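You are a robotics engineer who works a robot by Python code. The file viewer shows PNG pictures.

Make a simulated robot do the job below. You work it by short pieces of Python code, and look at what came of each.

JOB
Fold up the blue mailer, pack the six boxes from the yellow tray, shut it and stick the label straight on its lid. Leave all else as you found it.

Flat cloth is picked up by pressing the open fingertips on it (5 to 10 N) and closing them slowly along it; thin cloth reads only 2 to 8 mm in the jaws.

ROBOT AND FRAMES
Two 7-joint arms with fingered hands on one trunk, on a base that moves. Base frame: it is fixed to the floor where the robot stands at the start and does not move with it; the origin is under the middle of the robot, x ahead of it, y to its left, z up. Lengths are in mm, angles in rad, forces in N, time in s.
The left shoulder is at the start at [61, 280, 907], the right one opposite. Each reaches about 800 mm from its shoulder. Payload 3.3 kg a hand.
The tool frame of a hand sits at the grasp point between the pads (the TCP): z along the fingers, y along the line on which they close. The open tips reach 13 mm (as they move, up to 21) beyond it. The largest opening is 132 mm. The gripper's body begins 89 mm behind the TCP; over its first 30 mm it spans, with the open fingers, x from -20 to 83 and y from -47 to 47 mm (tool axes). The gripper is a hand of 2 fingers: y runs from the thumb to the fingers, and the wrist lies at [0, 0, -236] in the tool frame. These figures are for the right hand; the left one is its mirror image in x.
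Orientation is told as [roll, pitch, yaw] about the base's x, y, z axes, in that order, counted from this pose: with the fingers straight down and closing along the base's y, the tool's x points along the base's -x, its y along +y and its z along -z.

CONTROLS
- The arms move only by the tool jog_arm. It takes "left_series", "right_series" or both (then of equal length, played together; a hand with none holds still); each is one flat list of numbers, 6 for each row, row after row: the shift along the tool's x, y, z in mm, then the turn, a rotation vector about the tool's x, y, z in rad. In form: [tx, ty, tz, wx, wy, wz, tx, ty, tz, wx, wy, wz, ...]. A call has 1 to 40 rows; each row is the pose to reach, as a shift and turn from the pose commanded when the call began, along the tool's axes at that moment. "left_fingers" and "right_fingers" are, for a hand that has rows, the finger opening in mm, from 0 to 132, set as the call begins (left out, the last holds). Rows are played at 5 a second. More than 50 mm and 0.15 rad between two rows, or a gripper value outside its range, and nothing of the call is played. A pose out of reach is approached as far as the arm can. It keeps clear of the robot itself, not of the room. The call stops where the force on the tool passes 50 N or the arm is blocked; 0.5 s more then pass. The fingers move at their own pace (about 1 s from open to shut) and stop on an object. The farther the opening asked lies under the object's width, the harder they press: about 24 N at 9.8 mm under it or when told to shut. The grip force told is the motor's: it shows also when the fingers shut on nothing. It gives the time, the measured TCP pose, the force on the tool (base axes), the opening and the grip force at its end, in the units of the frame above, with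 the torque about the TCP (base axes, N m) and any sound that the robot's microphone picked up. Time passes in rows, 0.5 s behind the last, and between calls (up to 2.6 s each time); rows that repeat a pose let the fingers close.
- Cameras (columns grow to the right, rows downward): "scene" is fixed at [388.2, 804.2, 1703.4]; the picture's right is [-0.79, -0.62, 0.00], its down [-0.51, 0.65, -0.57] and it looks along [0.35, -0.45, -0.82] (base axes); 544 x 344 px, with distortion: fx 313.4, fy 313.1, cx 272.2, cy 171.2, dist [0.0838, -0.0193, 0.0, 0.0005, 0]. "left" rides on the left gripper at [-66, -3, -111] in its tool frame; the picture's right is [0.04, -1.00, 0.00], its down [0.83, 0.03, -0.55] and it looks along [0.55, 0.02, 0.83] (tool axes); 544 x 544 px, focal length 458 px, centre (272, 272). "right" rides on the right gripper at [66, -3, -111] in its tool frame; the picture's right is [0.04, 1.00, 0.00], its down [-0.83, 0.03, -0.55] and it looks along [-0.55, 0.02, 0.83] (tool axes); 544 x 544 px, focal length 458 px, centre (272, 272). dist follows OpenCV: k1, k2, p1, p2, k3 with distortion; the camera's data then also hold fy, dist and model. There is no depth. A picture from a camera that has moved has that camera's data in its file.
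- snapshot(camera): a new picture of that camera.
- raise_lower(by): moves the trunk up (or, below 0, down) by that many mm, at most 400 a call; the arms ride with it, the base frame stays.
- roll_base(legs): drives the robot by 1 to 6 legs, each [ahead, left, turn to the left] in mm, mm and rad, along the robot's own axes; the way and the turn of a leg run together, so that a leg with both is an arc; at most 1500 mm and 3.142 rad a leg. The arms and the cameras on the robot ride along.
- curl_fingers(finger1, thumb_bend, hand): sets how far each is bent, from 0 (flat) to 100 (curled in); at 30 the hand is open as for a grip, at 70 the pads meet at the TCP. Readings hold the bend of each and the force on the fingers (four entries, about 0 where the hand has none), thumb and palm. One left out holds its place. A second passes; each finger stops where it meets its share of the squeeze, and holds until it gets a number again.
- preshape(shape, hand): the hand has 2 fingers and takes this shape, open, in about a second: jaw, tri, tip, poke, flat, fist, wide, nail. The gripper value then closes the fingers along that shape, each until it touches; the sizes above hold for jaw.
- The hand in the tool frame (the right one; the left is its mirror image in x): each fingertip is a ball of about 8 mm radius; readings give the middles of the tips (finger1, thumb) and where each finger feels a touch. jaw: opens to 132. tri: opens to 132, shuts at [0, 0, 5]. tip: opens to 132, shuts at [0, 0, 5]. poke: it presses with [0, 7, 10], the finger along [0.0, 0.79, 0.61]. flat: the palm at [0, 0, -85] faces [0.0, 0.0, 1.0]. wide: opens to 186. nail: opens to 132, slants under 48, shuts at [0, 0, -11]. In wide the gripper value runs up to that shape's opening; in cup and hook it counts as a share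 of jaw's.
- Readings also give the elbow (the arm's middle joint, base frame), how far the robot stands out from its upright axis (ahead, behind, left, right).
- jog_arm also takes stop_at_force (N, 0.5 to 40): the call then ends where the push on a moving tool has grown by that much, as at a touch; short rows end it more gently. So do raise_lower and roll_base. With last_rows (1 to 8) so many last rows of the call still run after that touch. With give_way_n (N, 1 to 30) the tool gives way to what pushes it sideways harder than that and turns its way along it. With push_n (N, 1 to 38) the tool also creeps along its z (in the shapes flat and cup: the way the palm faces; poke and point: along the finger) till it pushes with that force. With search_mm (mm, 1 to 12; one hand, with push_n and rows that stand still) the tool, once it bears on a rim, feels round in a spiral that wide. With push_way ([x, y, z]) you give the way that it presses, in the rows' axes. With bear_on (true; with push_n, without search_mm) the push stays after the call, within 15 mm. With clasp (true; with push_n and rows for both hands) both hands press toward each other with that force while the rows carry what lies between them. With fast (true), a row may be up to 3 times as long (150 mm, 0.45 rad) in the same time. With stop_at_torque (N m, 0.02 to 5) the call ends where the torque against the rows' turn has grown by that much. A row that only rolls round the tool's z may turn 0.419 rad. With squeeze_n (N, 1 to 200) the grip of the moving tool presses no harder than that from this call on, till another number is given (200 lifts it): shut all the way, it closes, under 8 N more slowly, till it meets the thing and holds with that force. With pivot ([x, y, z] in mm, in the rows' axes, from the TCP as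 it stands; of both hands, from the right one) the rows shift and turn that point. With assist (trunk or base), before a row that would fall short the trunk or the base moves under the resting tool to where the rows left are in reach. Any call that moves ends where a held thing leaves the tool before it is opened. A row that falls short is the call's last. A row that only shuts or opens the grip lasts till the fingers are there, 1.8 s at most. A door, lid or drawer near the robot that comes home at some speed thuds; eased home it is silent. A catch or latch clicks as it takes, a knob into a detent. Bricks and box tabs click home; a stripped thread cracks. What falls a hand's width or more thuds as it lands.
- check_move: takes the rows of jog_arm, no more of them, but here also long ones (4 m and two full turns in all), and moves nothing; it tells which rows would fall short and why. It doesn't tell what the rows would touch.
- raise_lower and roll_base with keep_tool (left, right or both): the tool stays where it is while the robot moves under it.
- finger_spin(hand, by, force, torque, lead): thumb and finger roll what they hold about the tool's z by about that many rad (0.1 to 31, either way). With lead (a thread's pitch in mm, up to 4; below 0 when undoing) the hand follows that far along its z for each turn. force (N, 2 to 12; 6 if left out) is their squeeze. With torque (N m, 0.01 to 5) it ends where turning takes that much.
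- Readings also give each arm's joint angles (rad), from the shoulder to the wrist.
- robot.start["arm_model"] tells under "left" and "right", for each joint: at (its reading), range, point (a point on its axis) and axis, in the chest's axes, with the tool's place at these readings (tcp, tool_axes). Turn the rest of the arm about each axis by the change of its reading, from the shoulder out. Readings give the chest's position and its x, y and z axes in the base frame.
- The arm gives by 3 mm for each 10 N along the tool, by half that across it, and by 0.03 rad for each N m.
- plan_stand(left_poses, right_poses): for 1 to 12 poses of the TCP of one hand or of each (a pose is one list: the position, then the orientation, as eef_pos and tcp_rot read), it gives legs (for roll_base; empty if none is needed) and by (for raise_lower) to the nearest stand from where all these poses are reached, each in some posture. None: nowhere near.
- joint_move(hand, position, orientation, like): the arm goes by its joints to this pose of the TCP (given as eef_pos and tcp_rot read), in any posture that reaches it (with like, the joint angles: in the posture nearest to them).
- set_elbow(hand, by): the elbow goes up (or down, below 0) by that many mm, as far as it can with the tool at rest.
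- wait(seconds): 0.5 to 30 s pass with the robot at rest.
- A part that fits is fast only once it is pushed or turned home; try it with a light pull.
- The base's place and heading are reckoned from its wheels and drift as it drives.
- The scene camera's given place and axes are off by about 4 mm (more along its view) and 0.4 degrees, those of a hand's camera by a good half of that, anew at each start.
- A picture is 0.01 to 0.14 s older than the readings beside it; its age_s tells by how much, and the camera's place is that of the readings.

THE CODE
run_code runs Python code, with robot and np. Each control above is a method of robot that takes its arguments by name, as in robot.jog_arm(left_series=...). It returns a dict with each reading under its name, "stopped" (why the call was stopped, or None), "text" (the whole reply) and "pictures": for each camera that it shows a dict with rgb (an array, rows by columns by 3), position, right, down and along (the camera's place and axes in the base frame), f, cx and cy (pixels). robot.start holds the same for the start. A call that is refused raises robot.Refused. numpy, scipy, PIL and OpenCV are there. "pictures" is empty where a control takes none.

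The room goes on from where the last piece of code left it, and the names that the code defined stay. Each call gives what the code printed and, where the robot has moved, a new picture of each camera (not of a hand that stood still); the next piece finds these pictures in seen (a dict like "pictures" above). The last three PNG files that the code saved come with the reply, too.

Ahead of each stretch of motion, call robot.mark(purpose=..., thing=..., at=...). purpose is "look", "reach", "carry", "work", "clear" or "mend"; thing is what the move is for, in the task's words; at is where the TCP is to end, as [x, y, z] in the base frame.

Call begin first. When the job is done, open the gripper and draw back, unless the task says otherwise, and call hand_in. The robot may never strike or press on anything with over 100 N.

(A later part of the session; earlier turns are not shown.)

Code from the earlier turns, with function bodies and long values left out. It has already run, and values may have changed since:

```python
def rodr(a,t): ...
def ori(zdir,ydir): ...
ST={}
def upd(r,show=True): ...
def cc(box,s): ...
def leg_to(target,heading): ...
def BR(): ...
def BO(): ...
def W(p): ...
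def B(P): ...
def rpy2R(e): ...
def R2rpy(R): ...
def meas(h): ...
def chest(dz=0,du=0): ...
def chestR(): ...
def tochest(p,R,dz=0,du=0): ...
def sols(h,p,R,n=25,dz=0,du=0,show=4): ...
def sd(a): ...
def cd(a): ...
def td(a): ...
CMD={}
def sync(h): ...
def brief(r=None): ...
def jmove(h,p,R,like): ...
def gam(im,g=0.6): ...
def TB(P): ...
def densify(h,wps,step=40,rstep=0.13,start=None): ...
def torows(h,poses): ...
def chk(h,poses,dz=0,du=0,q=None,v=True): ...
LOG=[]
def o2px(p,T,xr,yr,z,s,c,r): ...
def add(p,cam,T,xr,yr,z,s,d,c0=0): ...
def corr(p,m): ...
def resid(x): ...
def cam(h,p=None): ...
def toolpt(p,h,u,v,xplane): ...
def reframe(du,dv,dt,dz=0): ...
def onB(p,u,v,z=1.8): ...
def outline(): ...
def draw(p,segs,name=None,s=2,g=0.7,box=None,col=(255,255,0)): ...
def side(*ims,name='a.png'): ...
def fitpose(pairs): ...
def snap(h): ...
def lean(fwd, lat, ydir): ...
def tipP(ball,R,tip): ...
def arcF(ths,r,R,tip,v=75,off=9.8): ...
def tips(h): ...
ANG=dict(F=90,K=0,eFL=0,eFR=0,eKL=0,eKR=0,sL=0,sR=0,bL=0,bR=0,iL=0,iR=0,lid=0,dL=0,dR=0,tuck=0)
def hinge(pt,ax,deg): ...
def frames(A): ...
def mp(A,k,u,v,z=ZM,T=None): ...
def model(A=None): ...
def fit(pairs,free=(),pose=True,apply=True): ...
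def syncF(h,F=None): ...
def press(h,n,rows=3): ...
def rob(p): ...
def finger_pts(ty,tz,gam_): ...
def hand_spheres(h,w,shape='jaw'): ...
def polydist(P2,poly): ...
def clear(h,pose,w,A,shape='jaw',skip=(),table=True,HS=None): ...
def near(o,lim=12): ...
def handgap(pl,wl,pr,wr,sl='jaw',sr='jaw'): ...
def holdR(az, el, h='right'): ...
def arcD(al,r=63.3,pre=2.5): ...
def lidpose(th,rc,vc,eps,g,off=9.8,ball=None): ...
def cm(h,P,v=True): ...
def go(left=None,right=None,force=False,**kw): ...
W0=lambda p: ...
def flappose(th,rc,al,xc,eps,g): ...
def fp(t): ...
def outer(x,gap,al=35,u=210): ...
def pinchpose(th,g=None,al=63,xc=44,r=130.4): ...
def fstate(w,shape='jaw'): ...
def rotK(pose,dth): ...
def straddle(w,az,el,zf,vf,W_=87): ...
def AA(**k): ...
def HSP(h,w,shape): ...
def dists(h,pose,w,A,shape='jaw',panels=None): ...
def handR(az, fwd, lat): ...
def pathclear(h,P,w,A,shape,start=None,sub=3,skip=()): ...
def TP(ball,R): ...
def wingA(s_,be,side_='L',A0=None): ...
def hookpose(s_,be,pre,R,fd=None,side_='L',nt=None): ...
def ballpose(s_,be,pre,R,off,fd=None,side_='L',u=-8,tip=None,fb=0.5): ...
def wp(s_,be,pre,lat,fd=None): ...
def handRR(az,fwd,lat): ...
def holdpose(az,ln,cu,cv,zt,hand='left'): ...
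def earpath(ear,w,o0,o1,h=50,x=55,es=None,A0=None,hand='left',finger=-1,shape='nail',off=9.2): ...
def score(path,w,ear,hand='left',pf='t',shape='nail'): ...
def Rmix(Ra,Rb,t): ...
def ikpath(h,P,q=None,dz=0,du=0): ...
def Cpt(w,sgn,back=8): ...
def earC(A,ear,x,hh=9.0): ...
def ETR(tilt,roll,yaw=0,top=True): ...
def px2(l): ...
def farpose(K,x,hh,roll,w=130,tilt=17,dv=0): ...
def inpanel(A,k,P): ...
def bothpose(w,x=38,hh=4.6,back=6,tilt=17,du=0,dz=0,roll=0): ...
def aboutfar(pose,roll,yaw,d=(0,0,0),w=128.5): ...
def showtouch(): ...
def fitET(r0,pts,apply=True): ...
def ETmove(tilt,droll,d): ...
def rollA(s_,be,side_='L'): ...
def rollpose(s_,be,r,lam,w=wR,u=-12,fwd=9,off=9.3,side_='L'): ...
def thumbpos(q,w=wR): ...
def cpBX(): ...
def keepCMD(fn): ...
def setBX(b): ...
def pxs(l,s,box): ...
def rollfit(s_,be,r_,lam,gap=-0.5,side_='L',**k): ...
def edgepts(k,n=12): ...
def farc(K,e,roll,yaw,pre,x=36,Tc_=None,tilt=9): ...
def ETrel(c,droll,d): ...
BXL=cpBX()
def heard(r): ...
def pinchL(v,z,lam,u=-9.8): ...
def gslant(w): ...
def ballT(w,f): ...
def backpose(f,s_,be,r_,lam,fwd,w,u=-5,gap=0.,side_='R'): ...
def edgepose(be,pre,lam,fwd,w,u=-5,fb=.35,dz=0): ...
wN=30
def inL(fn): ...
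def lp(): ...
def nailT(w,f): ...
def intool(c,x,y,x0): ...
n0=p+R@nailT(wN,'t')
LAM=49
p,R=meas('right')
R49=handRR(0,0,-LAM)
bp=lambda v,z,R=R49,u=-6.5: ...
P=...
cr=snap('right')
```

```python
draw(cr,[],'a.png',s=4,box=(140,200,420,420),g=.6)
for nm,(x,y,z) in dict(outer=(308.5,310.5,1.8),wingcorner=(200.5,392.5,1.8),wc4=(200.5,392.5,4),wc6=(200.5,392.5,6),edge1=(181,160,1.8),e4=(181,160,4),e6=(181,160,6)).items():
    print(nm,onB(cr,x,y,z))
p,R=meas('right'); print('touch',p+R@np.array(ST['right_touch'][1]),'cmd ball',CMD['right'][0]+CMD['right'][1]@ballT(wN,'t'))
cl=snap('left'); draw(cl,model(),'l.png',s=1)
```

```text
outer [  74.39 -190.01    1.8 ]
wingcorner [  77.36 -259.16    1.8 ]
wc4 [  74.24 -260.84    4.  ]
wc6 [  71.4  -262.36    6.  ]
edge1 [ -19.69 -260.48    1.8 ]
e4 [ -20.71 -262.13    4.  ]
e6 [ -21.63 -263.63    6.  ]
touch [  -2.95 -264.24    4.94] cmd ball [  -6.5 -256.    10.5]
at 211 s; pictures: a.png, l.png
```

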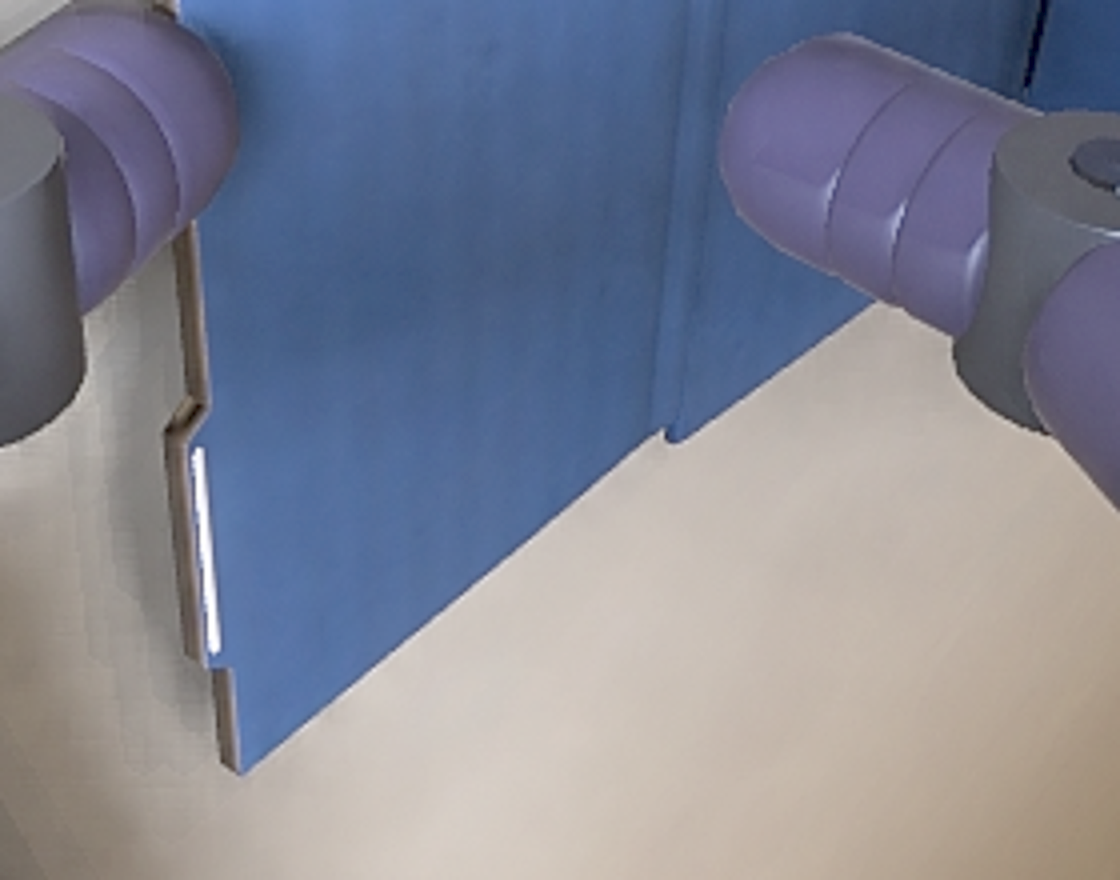

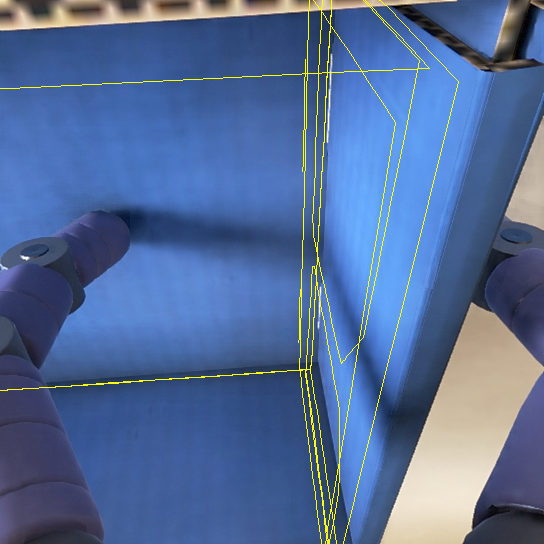

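```python
reframe(-2.0,4.5,0); BXR=cpBX()
def rp(s_,be,pre,lam,off,fwd=0,fd=None,fb=.4,u=-4): return ballpose(s_,be,pre,handRR(0,fwd,-lam),off,fd=fd,side_='R',u=u,tip=ballT(wN,'t'),fb=fb)
P=[rp(0,b,pre,LAM,off,fd=.6*b,fb=.35) for b,pre,off in((7,10,22),(12,7,25),(20,5.8,30),(29,5.2,35),(38,4.8,40),(46,4.5,44))]
P+=[rp(s,48,pre,lam,off,fwd=fw) for s,pre,lam,off,fw in((4,3.2,50,44,-1),(10,2.5,52,43,-2),(17,2.2,54,42,-3),(24,2,56,41,-4),(31,2,57,40,-5),(38,2,58,39,-6))]
print([np.round(q[0]+q[1]@ballT(wN,'t'),1).tolist() for q in P]); print(ikpath('right',P)[:2])
r=go(right=P)
print('thumb',tips('right')[1])
cr=snap('right'); draw(cr,model(wingA(38,48,'R')),'a.png',s=2)
```

```text
[[-4.0, -268.1, 11.3], [-4.0, -270.0, 17.9], [-4.0, -268.3, 28.2], [-4.0, -264.0, 39.0], [-4.0, -258.0, 49.0], [-4.0, -251.4, 57.0], [-4.0, -246.2, 69.5], [-4.0, -239.7, 81.8], [-4.0, -230.1, 95.1], [-4.0, -218.8, 107.2], [-4.0, -205.9, 117.6], [-4.0, -191.8, 126.4]]
(0.24, 0.0)
left  p [-12.66 100.68  18.8 ] z [0.16, 0.05, -0.99] y [0.02, -1.0, -0.05] F [-1.11  9.98 26.6 ] w 91.1 g 0.0 ff [26.6, 0.0, 0.0, 0.0, 0.0, 0.0]
      q [1.59, 0.07, -2.2, 1.94, -1.04, -0.37, 1.64] tips [[-0.8, 52.8, 5.1], [0.9, -54.3, 4.7]] jaw [43.0, 43.0]
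right p [  -2.7  -183.22  150.9 ] z [-0.06, 0.85, -0.53] y [0.08, 0.53, 0.84] F [ 0.9  -1.47  0.3 ] w 29.3 g 0.2 ff [0.0, 0.1, 0.1, 0.1, 1.6, 0.0]
      q [1.01, 1.3, -1.6, 2.29, -0.38, 0.14, 0.99] tips [[0.1, 23.7, 5.4], [-0.3, -23.0, 4.5]] jaw [61.0, 62.0]
t 213.8 stopped None ['left_touch: [[-4.2, 55.8, 13.6], -]', 'right_touch: [-, [2.2, -24.4, 14.1]]', "right joints allow a turn about the tool's z of: [1.92, -4.014]"]
thumb [  -4.53 -191.58  129.08]
at 214 s; pictures: scene, right, a.png
```

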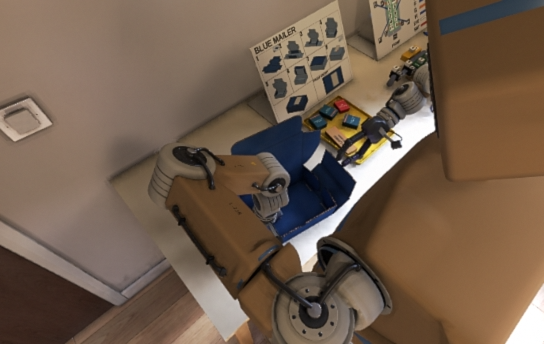

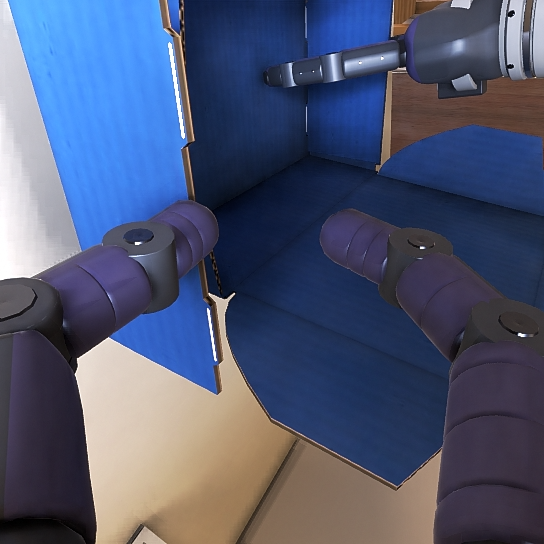

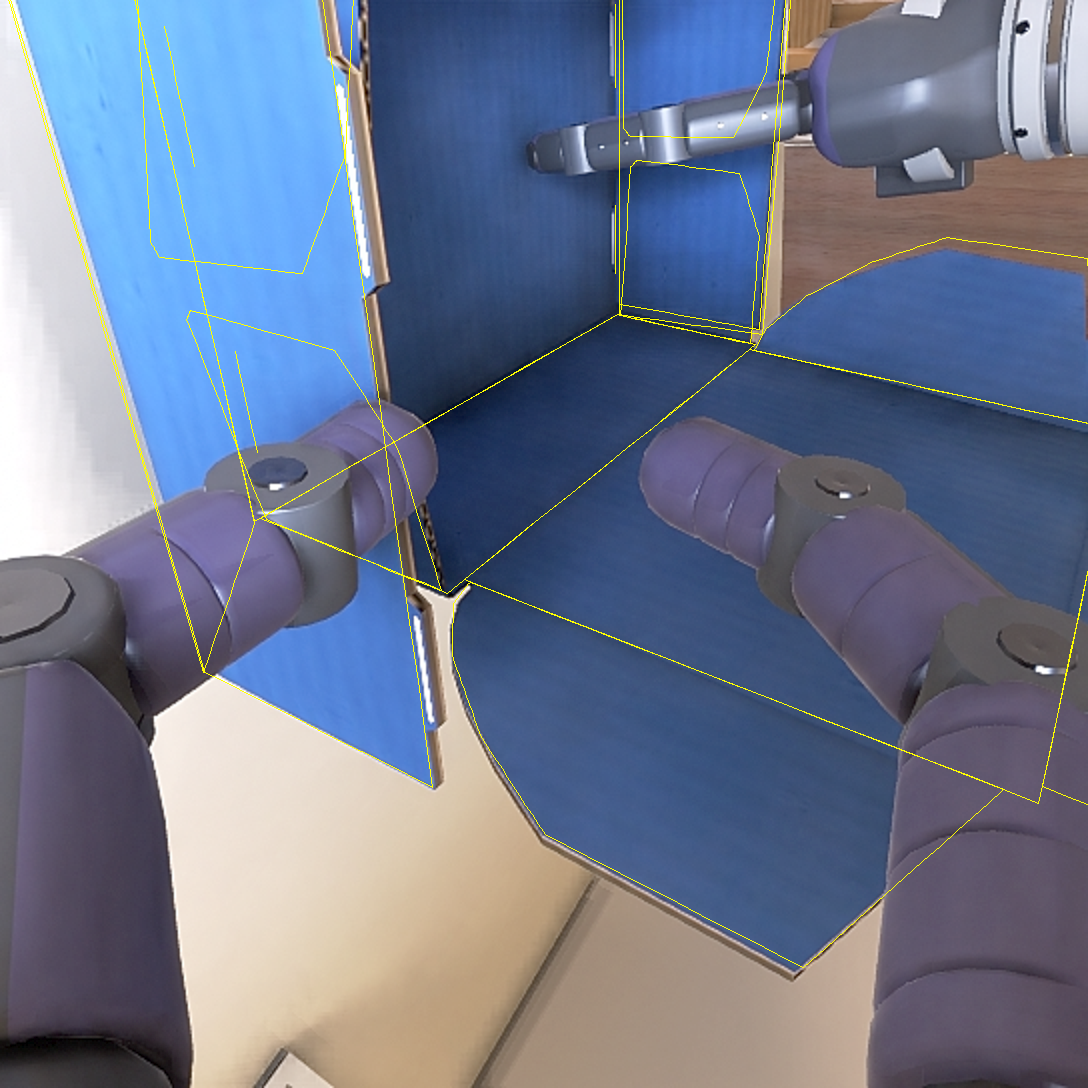

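```python
P=[rp(s,be,pre,lam,off,fwd=fw) for s,be,pre,lam,off,fw in((46,48,2,58,39,-6),(54,47.5,1.8,57.5,40,-6),(62,47,1.6,57,40,-5),(70,46.5,1.5,56,41,-4),(78,46,1.4,55,42,-3),(85,46,1.3,54,43,-2),(89,46,1.2,54,43,-1.5))]
print(ikpath('right',P)[:2], handgap(CMD['left'],90,P[-1],wN))
r=go(right=P)
print('thumb',tips('right')[1])
cr=snap('right'); draw(cr,model(wingA(89,46,'R')),'a.png',s=2)
```

```text
(0.18, 0.0) (77.7, 'wrist', 'fmid')
left  p [-12.75 100.64  18.9 ] z [0.16, 0.05, -0.99] y [0.02, -1.0, -0.05] F [-1.44  8.89 26.8 ] w 91.8 g 0.1 ff [27.1, 0.1, 0.0, 0.1, 0.0, 0.0]
      q [1.6, 0.07, -2.19, 1.96, -1.04, -0.37, 1.65] tips [[0.4, 52.6, 6.6], [0.9, -54.3, 4.7]] jaw [43.0, 43.0]
right p [ -4.98 -65.99 157.6 ] z [-0.02, 0.81, -0.58] y [0.02, 0.58, 0.81] F [ 0.34 -1.15  1.5 ] w 30.2 g 0.0 ff [0.1, 0.0, 0.0, 0.1, 1.2, 0.1]
      q [1.16, 0.85, -1.62, 2.32, -0.47, -0.31, 1.25] tips [[0.1, 23.7, 5.4], [-0.3, -23.0, 4.5]] jaw [61.0, 61.0]
t 216.3 stopped None ['left_touch: [[-5.0, 55.3, 13.9], -]', 'right_touch: [-, [-3.7, -25.7, 14.5]]', "right joints allow a turn about the tool's z of: [1.745, -4.189]"]
thumb [ -5.17 -75.69 136.26]
at 216 s; pictures: scene, right, a.png
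```

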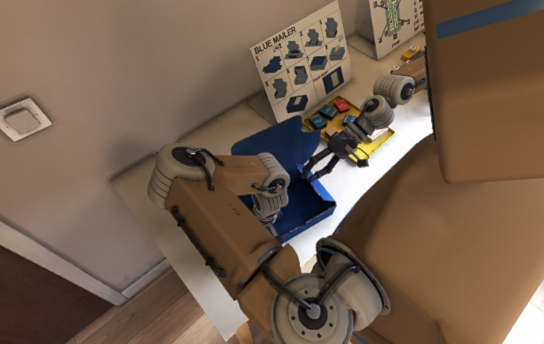

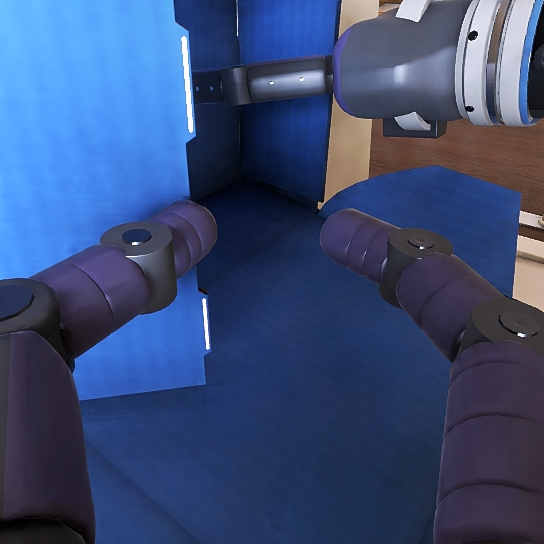

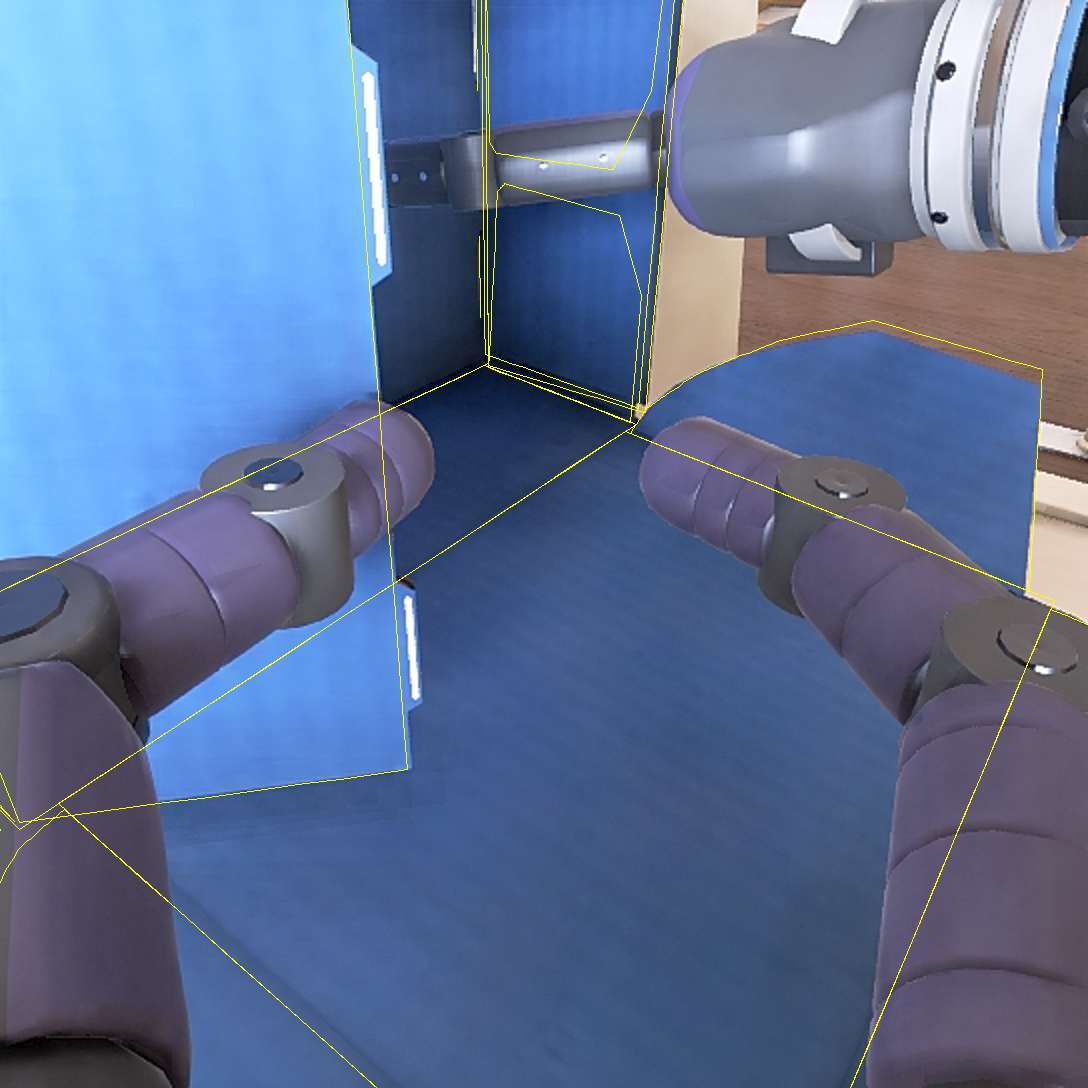

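```python
P=[backpose('t',90,be,r_,lam,-1,wN,u=-5,gap=g) for be,r_,lam,g in((46.5,62,54.5,0),(47,52,55,-.4),(47.5,42,55.5,-.8),(48,33,56,-1.3),(48,24,56,-1.8),(48,17,55,-2.2))]
print([np.round(q[0]+q[1]@ballT(wN,'t'),1).tolist() for q in P]); print(ikpath('right',P)[:2])
print([near(clear('right',q,wN,wingA(90,48,'R')),12) for q in P[-3:]])
r=go(right=P)
print('tips',tips('right'))
cr=snap('right'); draw(cr,model(wingA(90,48,'R')),'a.png',s=2)
```

```text
[[-5.0, -79.9, 130.5], [-5.0, -86.4, 123.1], [-5.0, -93.2, 115.8], [-5.0, -99.2, 109.1], [-5.0, -105.5, 102.7], [-5.0, -110.5, 97.8]]
(0.21, 0.0)
[{'iR': (0.6, 'ttip')}, {'iR': (0.1, 'ttip')}, {'iR': (-0.3, 'ttip')}]
left  p [-12.68 100.46  18.3 ] z [0.16, 0.05, -0.99] y [0.02, -1.0, -0.05] F [-1.13  8.36 25.7 ] w 89.7 g 0.0 ff [25.3, 0.0, 0.0, 0.0, 0.0, 0.0]
      q [1.6, 0.07, -2.19, 1.95, -1.04, -0.37, 1.65] tips [[0.8, 52.6, 5.1], [0.9, -54.3, 4.7]] jaw [43.0, 43.0]
right p [  -3.36 -102.51  122.5 ] z [-0.01, 0.82, -0.57] y [0.01, 0.57, 0.82] F [-0.46 -2.11  4.2 ] w 30.2 g 0.0 ff [0.0, 0.0, 0.0, 0.0, 4.3, 0.0]
      q [1.01, 0.98, -1.65, 2.27, -0.35, -0.22, 1.01] tips [[0.1, 23.7, 5.4], [-0.7, -21.9, 4.1]] jaw [61.0, 61.0]
t 218.0 stopped None ['left_touch: [[-4.7, 56.4, 13.0], -]', 'right_touch: [-, [-1.8, -24.5, 14.1]]', "right joints allow a turn about the tool's z of: [1.92, -4.014]"]
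tips [array([ -3.29, -84.59, 138.93]), array([  -2.93, -111.59,  102.15])]
at 218 s; pictures: scene, right, a.png
```

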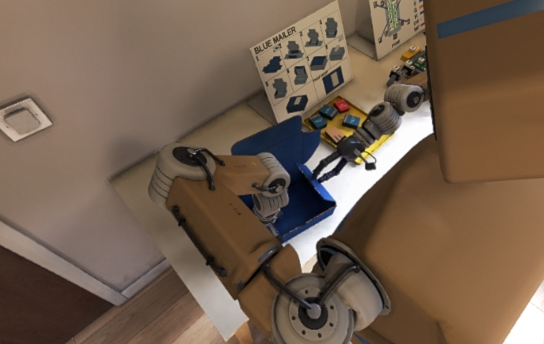

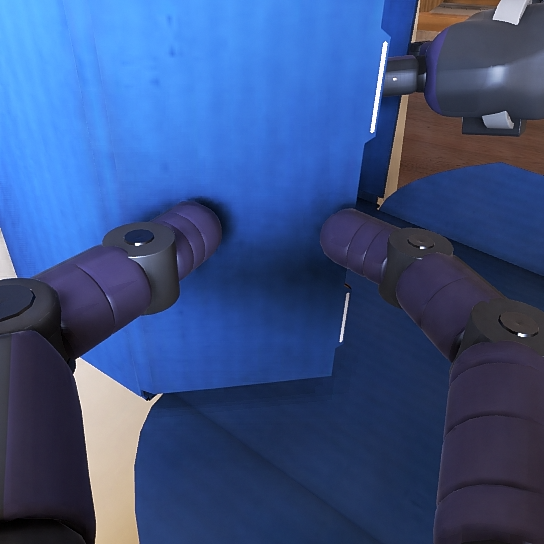

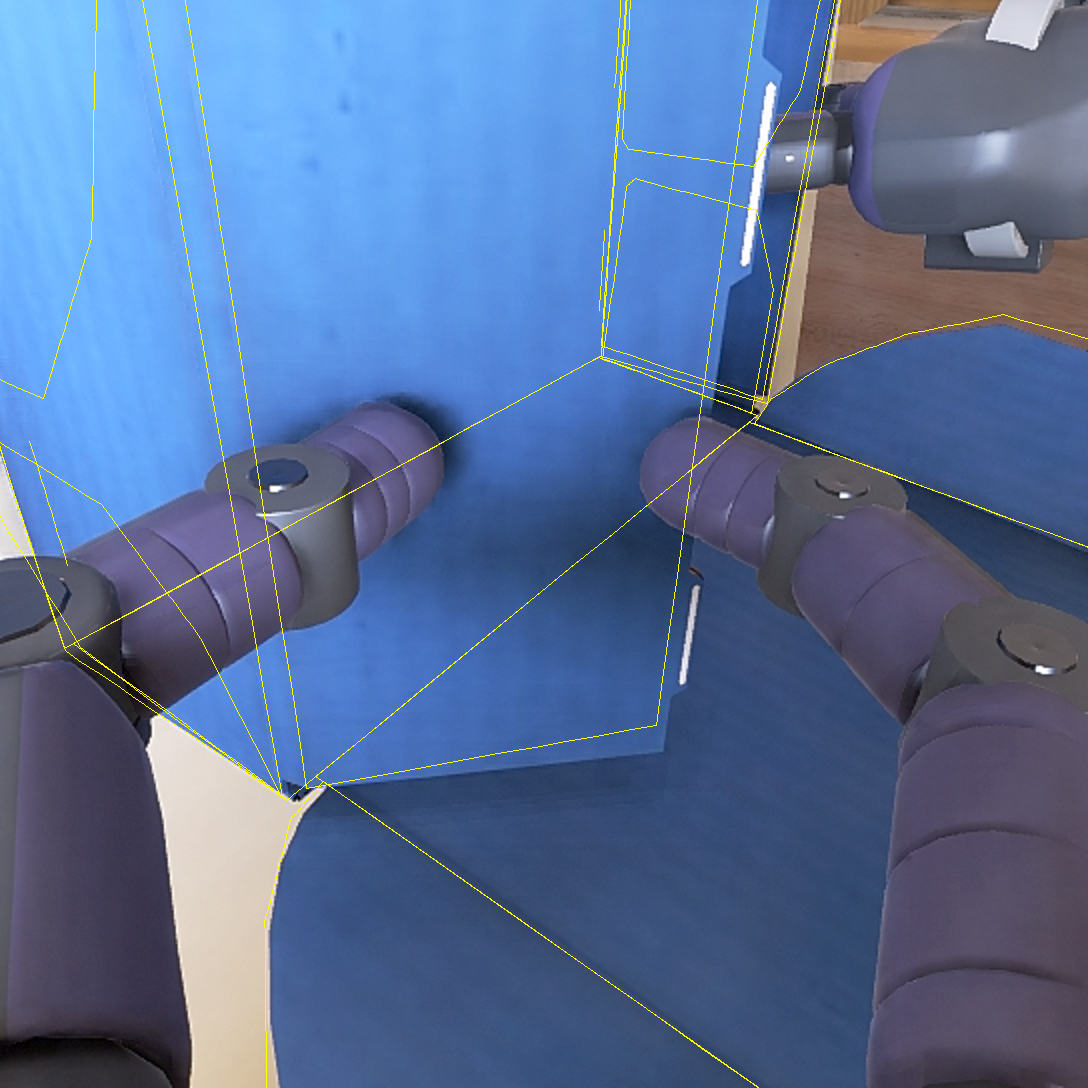

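```python
P1=[backpose('i',90,be,r_,lam,fw,wN,u=-5,gap=g) for be,r_,lam,fw,g in((46,61,48,-1,-.5),(50,58,41,-2,-.6),(54,54,35,-2,-.8),(58,49,30,-3,-.8))]
P2=[backpose('i',90,be,r_,lam,fw,44,u=-5,gap=-.8) for be,r_,lam,fw in((64,47,27,-3),(75,43.5,25,-3))]
seq=[(90,91,42.5,22,-3),(90,100,43,19,-2),(90,109,43.5,15.5,-1),(90,120,47,11.5,0),(90,131,51.5,7.5,1)]
for s,be,r_,lam,fw in seq:
    q,off=rollfit(s,be,r_,lam,side_='R',u=-5,fwd=fw); P2.append(q); print(be,'off',round(off,1),'thumb',thumbpos(q),near(clear('right',q,44,wingA(s,be,'R')),10))
for q,be in zip(P1,(46,50,54,58)): print(be,q[0]+q[1]@ballT(wN,'t'),near(clear('right',q,wN,wingA(90,be,'R')),10))
for q,be in zip(P2,(64,75)): print(be,thumbpos(q),near(clear('right',q,44,wingA(90,be,'R')),10))
print(ikpath('right',densify('right',P1+P2))[:2],[handgap(CMD['left'],90,q,44) for q in P2[::2]])
# left reference: the rows logged on the left side
for i in range(73,84):
    r=LOG[i]; cur=cpBX(); setBX(BXL); p=B(r['left_eef_pos']); R=BR().T@rpy2R(r['left_tcp_rot']); setBX(cur); print(i,p,np.round(R[:,2],2),r['left_gripper_width'],r['left_fingertips'])
```

```text
91 off 8.4 thumb [  -6.19 -129.22   64.77] {'iR': (0.4, 'ftip'), 'eFR': (0.5, 'ttip'), 'sR': (0.7, 'ttip'), 'eKR': (8.3, 'ttip')}
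100 off 8.4 thumb [  -5.69 -128.73   60.52] {'eFR': (-1.7, 'ttip'), 'sR': (0.2, 'ttip'), 'iR': (0.4, 'ftip'), 'eKR': (6.9, 'tdist')}
109 off 8.4 thumb [  -5.28 -129.36   56.64] {'eFR': (-4.5, 'tdist'), 'iR': (0.4, 'ftip'), 'sR': (0.9, 'ttip'), 'eKR': (6.0, 'tdist')}
120 off 8.4 thumb [  -5.   -128.87   50.22] {'eFR': (-6.6, 'tdist'), 'sR': (0.4, 'ttip'), 'iR': (0.4, 'ftip'), 'eKR': (5.3, 'tdist')}
131 off 8.4 thumb [  -4.86 -129.71   42.61] {'eFR': (-6.9, 'tdist'), 'iR': (0.4, 'ftip'), 'sR': (1.2, 'ttip'), 'eKR': (4.8, 'tdist')}
46 [  -5.6  -111.88   95.19] {'iR': (-1.9, 'ttip')}
50 [  -6.07 -114.58   94.54] {'iR': (0.5, 'ttip')}
54 [  -5.93 -117.46   93.  ] {'iR': (1.1, 'ftip'), 'sR': (9.2, 'ttip')}
58 [  -6.22 -121.06   91.03] {'iR': (1.1, 'ftip'), 'sR': (7.2, 'ttip')}
64 [  -6.44 -132.89   81.92] {'iR': (1.2, 'ftip'), 'sR': (6.1, 'ttip')}
75 [  -6.34 -131.78   74.83] {'iR': (1.2, 'ftip'), 'sR': (3.3, 'ttip'), 'eFR': (8.2, 'ttip')}
(0.24, 0.0) [(107.6, 'palm', 'fmid'), (97.6, 'fprox', 'ftip'), (89.3, 'fprox', 'fmid'), (79.3, 'fprox', 'fmid')]
73 [ -8.86 115.87 105.5 ] [ 0.17 -0.46 -0.87] 43.1 [[0.1, 27.9, 5.6], [-0.6, -29.6, 5.0]]
74 [ -8.67 115.94 105.1 ] [ 0.17 -0.46 -0.87] 44.5 [[0.0, 31.2, 5.2], [-0.6, -29.6, 5.0]]
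75 [ -8.53 104.61  82.9 ] [ 0.18 -0.37 -0.91] 44.1 [[0.9, 31.6, 6.4], [-0.6, -29.6, 5.0]]
76 [-10.59  97.8   53.7 ] [ 0.19 -0.13 -0.97] 43.8 [[-0.2, 29.6, 5.1], [-0.6, -29.6, 5.0]]
77 [-10.49 106.32  39.4 ] [ 0.19 -0.05 -0.98] 29.5 [[-0.1, 21.5, 4.9], [0.0, -20.3, 4.2]]
78 [-10.91 112.06  36.3 ] [ 0.19 -0.01 -0.98] 21.4 [[0.3, 18.7, 4.2], [0.5, -15.3, 4.3]]
79 [ -9.9  118.25  37.1 ] [ 0.18 -0.2  -0.96] 12.8 [[0.2, 10.7, 3.5], [-0.5, -9.7, 2.8]]
80 [-10.23 116.08  35.6 ] [ 0.19  0.12 -0.97] 11.7 [[0.5, 9.3, 2.0], [-0.5, -9.7, 2.8]]
81 [ -9.75 114.02  35.1 ] [ 0.18  0.3  -0.94] 12.2 [[-0.2, 7.7, 0.7], [0.4, -10.5, 3.7]]
82 [ -9.75 113.48  33.8 ] [ 0.18  0.3  -0.94] 12.9 [[-0.2, 7.7, 0.7], [0.1, -11.5, 4.1]]
83 [-12.27  96.06  19.  ] [ 0.16  0.07 -0.98] 86.6 [[-0.6, 52.2, 5.0], [0.9, -54.3, 4.7]]
at 218 s; pictures: none, as the robot has not moved
```

```python
ANG.update(eFR=90,eKR=90,sR=90,F=86,K=85)
P1=[backpose('i',90,be,r_,lam,fw,wN,u=-5,gap=g) for be,r_,lam,fw,g in((44.5,61,48,-1,-.5),(49,58,41,-2,-.6),(54,54,35,-2,-.8),(58,49,30,-3,-.8))]
r=go(right=P1)
print('tips',tips('right'))
cr=snap('right'); im1=draw(cr,model(wingA(90,58,'R')),s=1)
ok=ST['right_finger forces'][0]>1.0
if ok:
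    r=go(right=P2[:4],rf=44)
    print('tips',tips('right'))
    cr=snap('right'); side(im1,draw(cr,model(wingA(90,100,'R')),s=1))
else: side(im1)
```

```text
left  p [-12.6  100.81  18.4 ] z [0.16, 0.05, -0.99] y [0.02, -1.0, -0.05] F [-1.7   8.46 26.1 ] w 90.7 g 0.1 ff [25.7, 0.0, 0.0, 0.0, 0.0, 0.0]
      q [1.6, 0.07, -2.19, 1.96, -1.04, -0.37, 1.65] tips [[-0.1, 54.3, 5.0], [0.9, -54.3, 4.7]] jaw [42.0, 43.0]
right p [  -4.14 -102.17  109.9 ] z [-0.05, 0.51, -0.86] y [0.02, 0.86, 0.51] F [ 0.39 -0.17  2.7 ] w 30.9 g 0.0 ff [2.7, 0.1, 0.0, 0.0, 0.0, 0.0]
      q [1.4, 0.62, -1.7, 2.26, -0.92, -0.32, 1.68] tips [[0.2, 23.6, 5.2], [0.4, -24.3, 4.9]] jaw [61.0, 61.0]
t 219.3 stopped None ['left_touch: [[-5.1, 57.6, 13.9], -]', 'right_touch: [[-5.5, 23.3, 14.8], -]', "right joints allow a turn about the tool's z of: [1.222, -4.712]"]
tips [array([ -4.05, -79.19, 117.39]), array([  -5.34, -120.63,   93.4 ])]
left  p [-12.44 100.66  19.  ] z [0.16, 0.05, -0.99] y [0.02, -1.0, -0.05] F [-1.32  7.75 25.1 ] w 90.3 g 0.1 ff [24.8, 0.1, 0.0, 0.1, 0.0, 0.0]
      q [1.6, 0.07, -2.19, 1.96, -1.04, -0.37, 1.65] tips [[-0.1, 54.3, 5.0], [0.9, -54.3, 4.7]] jaw [42.0, 43.0]
right p [ -3.97 -99.85  77.1 ] z [-0.03, 0.33, -0.94] y [0.01, 0.94, 0.33] F [ 0.23 -0.87  3.  ] w 45.4 g 0.1 ff [2.3, 0.0, 0.0, 0.0, 0.2, 0.0]
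      q [1.43, 0.39, -1.76, 2.13, -1.09, -0.33, 1.84] tips [[-0.5, 32.3, 4.8], [-0.7, -31.3, 4.9]] jaw [56.0, 57.0]
t 220.6 stopped None ['left_touch: [[-4.9, 57.0, 13.2], -]', 'right_touch: [[-5.0, 32.0, 14.4], -]', "right joints allow a turn about the tool's z of: [1.222, -4.887]"]
tips [array([ -3.45, -67.79,  83.3 ]), array([  -3.58, -127.74,   62.06])]
at 221 s; pictures: scene, right, a.png
```

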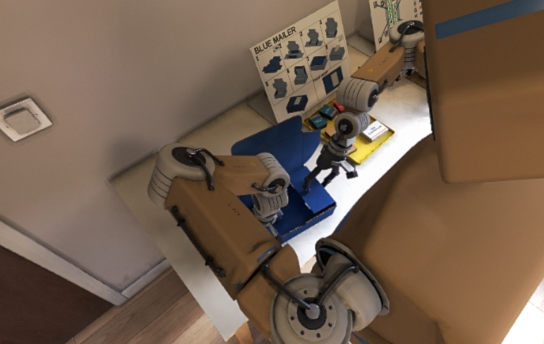

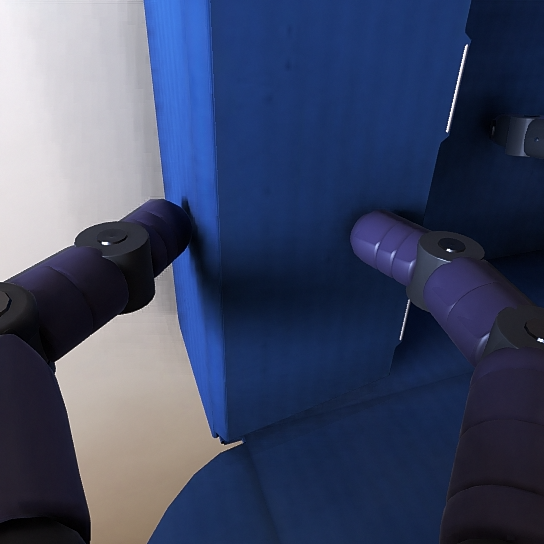

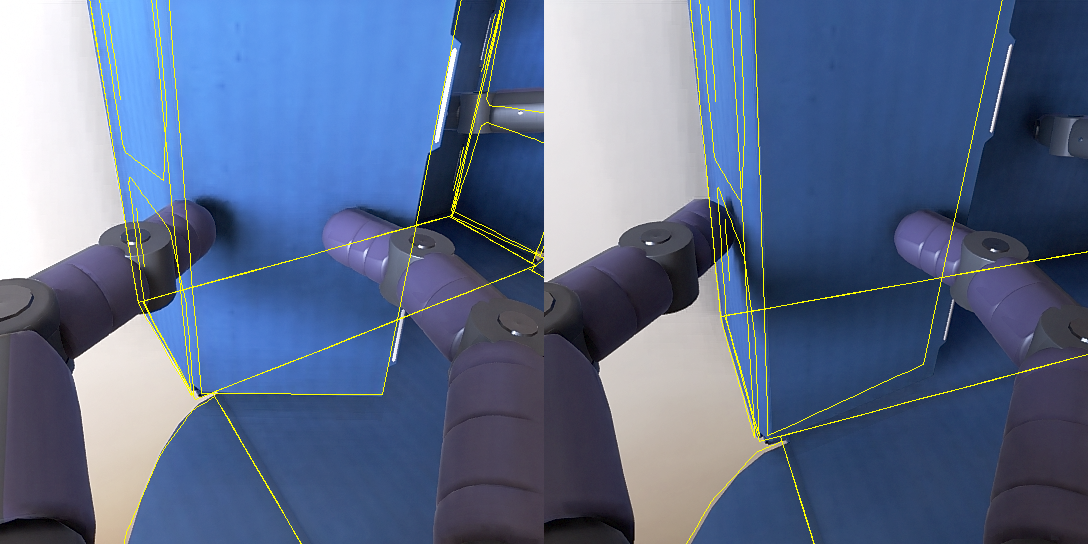

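```python
q140,off=rollfit(90,140,56.5,6,side_='R',u=-5,fwd=2); print(q140[0],thumbpos(q140),off)
r=go(right=P2[4:]+[q140])
print('tips',tips('right'))
cr=snap('right'); im1=draw(cr,model(wingA(90,140,'R')),s=1); side(im1)
def pinchR(v,z,lam,u=-5,fwd=3):
    R=handRR(0,fwd,-lam); return (np.array([u,-v,z])-R@np.array([0,0,5.]),R)
Pc=[pinchR(116,35,8),pinchR(116,33,-5),pinchR(116,28,-18)]
cm('right',densify('right',Pc)); print(handgap(CMD['left'],90,Pc[-1],12))
```

```text
[  -5.06 -101.65   41.38] [  -4.78 -131.26   33.25] 8.400000000000023
left  p [-12.44 100.66  19.  ] z [0.16, 0.05, -0.99] y [0.02, -1.0, -0.05] F [-0.3   7.08 24.9 ] w 90.3 g 0.0 ff [25.2, 0.0, 0.0, 0.1, 0.0, 0.0]
      q [1.6, 0.07, -2.19, 1.96, -1.04, -0.37, 1.65] tips [[-0.1, 54.3, 5.0], [0.9, -54.3, 4.7]] jaw [42.0, 43.0]
right p [  -4.24 -100.27   44.  ] z [0.04, 0.1, -0.99] y [-0.01, 0.99, 0.1] F [-0.32 -0.02  2.2 ] w 43.4 g 0.1 ff [1.5, 0.0, 0.0, 0.1, 0.2, 0.1]
      q [1.44, 0.11, -1.85, 1.94, -1.26, -0.32, 2.0] tips [[-0.1, 29.2, 5.2], [-0.7, -31.3, 4.9]] jaw [57.0, 57.0]
t 221.9 stopped None ['left_touch: [[-4.8, 56.8, 12.3], -]', 'right_touch: [[-0.9, 23.6, 8.9], [0.3, -22.9, 5.6]]', "right joints allow a turn about the tool's z of: [1.047, -5.236]"]
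tips [array([ -4.18, -70.69,  41.89]), array([  -3.12, -130.88,   35.88])]
check right : every row is in reach
(4.6, 'wrist', 'wrist')
at 222 s; pictures: scene, right, a.png
```

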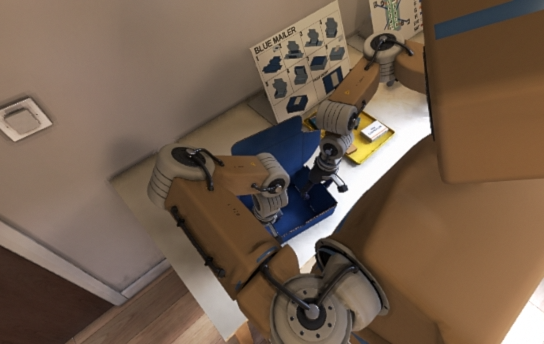

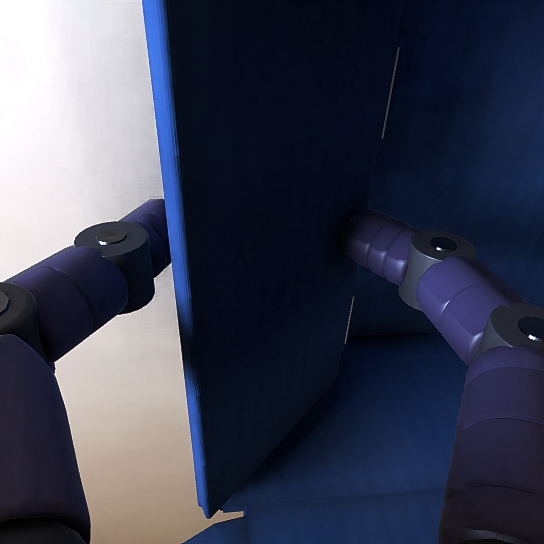

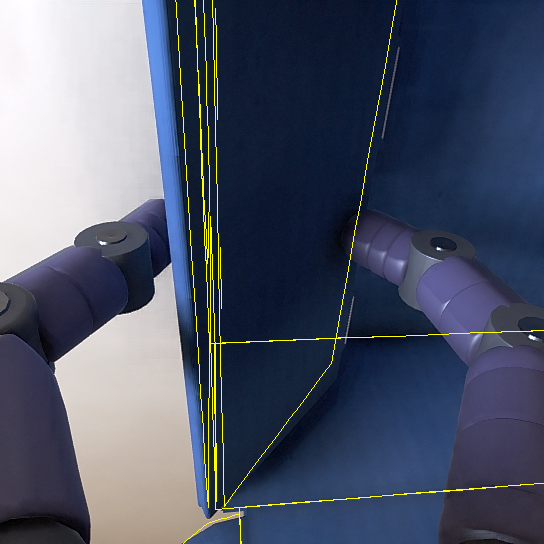

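```python
P=[pinchR(106,37,7),pinchR(111,37,8.5),pinchR(114.5,37,10),pinchR(116,36.5,11)]
robot.mark(purpose='work',thing='right inner wall of the blue mailer',at=W(P[-1][0]).tolist())
r=go(right=P,rf=0,squeeze_n=9)
print(heard(r),'tips',tips('right'))
cr=snap('right'); side(draw(cr,[],s=1,g=.5),draw(cr,model(wingA(90,175,'R')),s=1,g=.5))
```

```text
left  p [-10.69  98.66  16.8 ] z [0.16, 0.04, -0.99] y [0.02, -1.0, -0.03] F [-0.08 -0.35 -0.5 ] w 100.1 g 0.0 ff [0.3, 0.0, 0.0, 0.0, 0.0, 0.0]
      q [1.59, 0.08, -2.19, 1.96, -1.03, -0.38, 1.64] tips [[-0.2, 60.3, 5.6], [0.9, -54.3, 4.7]] jaw [38.0, 42.0]
right p [  -1.82 -109.74   44.1 ] z [0.05, 0.16, -0.99] y [-0.01, 0.99, 0.16] F [-0.25 -0.74  0.2 ] w 32.8 g 7.2 ff [2.0, 0.0, 0.1, 0.0, 2.6, 0.1]
      q [1.44, 0.18, -1.87, 2.03, -1.21, -0.38, 2.0] tips [[0.4, 21.1, 4.6], [0.2, -22.9, 4.4]] jaw [62.0, 60.0]
t 223.0 stopped stopped in row 4 (right hand): the held thing left the tool; the commanded pose is now the measured one ['left_touch: [[-5.1, 66.3, 14.3], -]', 'right_touch: [[0.0, 16.5, 6.7], [-0.6, -16.8, 4.5]]', "right joints allow a turn about the tool's z of: [1.047, -5.236]", 'stopped in row 4 (right hand): the held thing left the tool; the commanded pose is now the measured one']
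[] tips [array([ -2.15, -88.18,  42.81]), array([  -1.6 , -131.68,   36.2 ])]
at 223 s; pictures: scene, right, a.png
```

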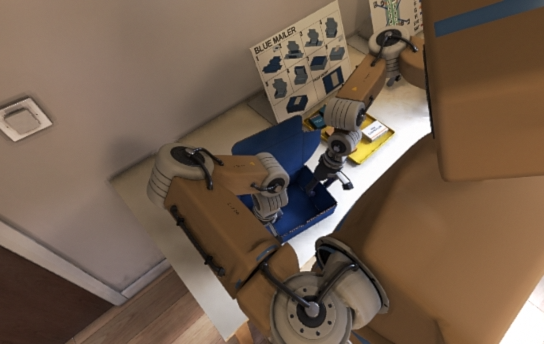

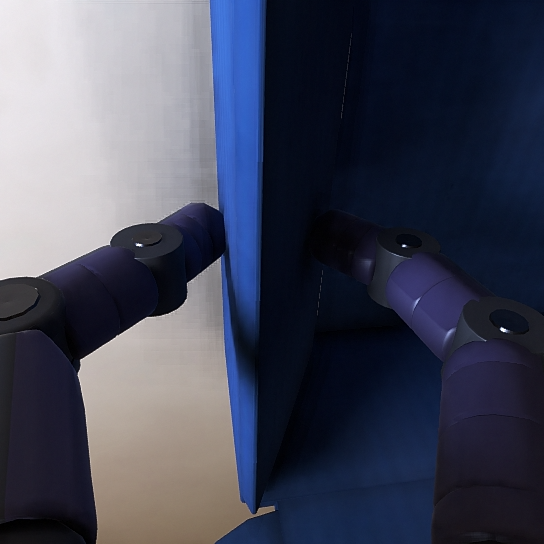

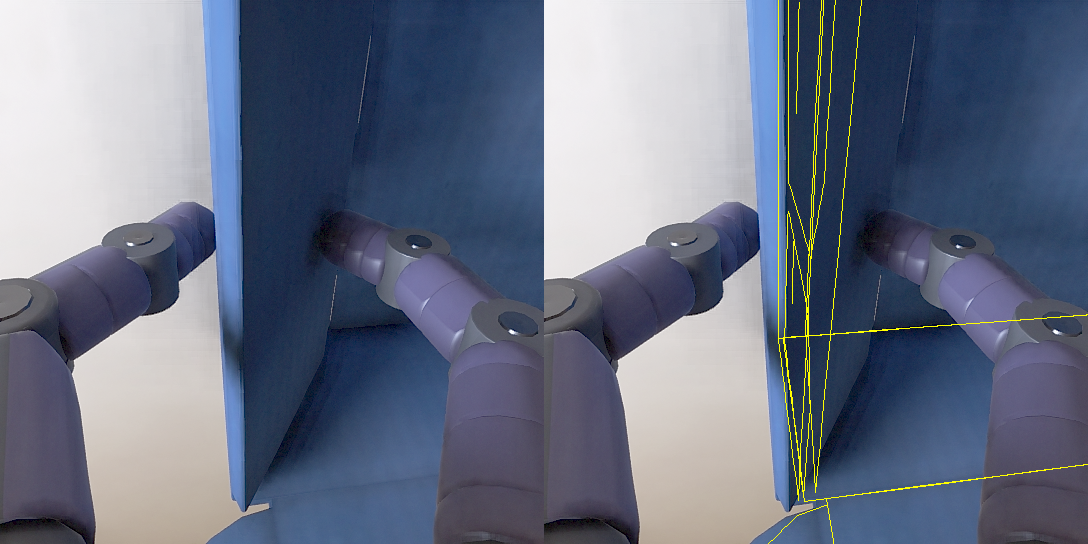

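```python
sync('left'); sync('right')
pl,Rl=CMD['left']
RLp=handR(0,9,-8)
PL=densify('left',[(pl+[0,0,30],Rl,30),(pl+[-4,8,85],Rl,30),(np.array([-25,150,125.]),Rmix(Rl,RLp,.5)),(np.array([-25,225,130.]),RLp)],step=42)
print(len(PL),pathclear('left',PL[1:],100,ANG,'jaw',start=PL[0]),ikpath('left',PL)[:2])
P=[pinchR(113,38.5,10,u=-4),pinchR(115.5,38,11.5,u=-4),pinchR(116.5,37.5,12,u=-4),pinchR(116.5,37,12,u=-4)]
r=go(left=PL,right=P,rf=0,squeeze_n=200)
print(heard(r),'tips',tips('right'))
cr=snap('right'); side(draw(cr,[],s=1,g=.5),draw(cr,model(wingA(90,180,'R')),s=1,g=.5))
sc=snap('scene'); draw(sc,[],'s.png',s=7,box=(230,110,370,250),g=.5)
```

```text
7 (29.0, ('sL', 'ttip', 0)) (0.21, 0.0)
left  p [-25.75 225.49 134.3 ] z [0.15, -0.13, -0.98] y [-0.02, -0.99, 0.12] F [-0.15 -0.17 -0.6 ] w 89.8 g 0.0 ff [0.0, 0.0, 0.0, 0.1, 0.0, 0.0]
      q [1.95, 0.83, -2.13, 2.31, -1.03, -0.1, 1.18] tips [[0.3, 52.9, 4.9], [0.9, -54.3, 4.7]] jaw [43.0, 43.0]
right p [  -7.62 -115.77   41.1 ] z [0.06, 0.2, -0.98] y [-0.01, 0.98, 0.2] F [-0.3   0.21 -1.  ] w 18.5 g 24.2 ff [18.1, 0.1, 0.0, 0.0, 19.5, 0.1]
      q [1.42, 0.25, -1.88, 2.1, -1.17, -0.45, 1.97] tips [[0.1, 14.6, 3.2], [0.0, -12.5, 2.4]] jaw [66.0, 65.0]
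t 226.4 stopped None ['right_touch: [[0.1, 9.4, 4.6], [-0.3, -8.1, 2.9]]', "left joints allow a turn about the tool's z of: [4.189, -1.745]", "right joints allow a turn about the tool's z of: [1.047, -5.061]"]
[] tips [array([  -7.62, -100.83,   40.92]), array([  -7.42, -127.53,   36.22])]
at 226 s; pictures: scene, right, left, a.png, s.png
```

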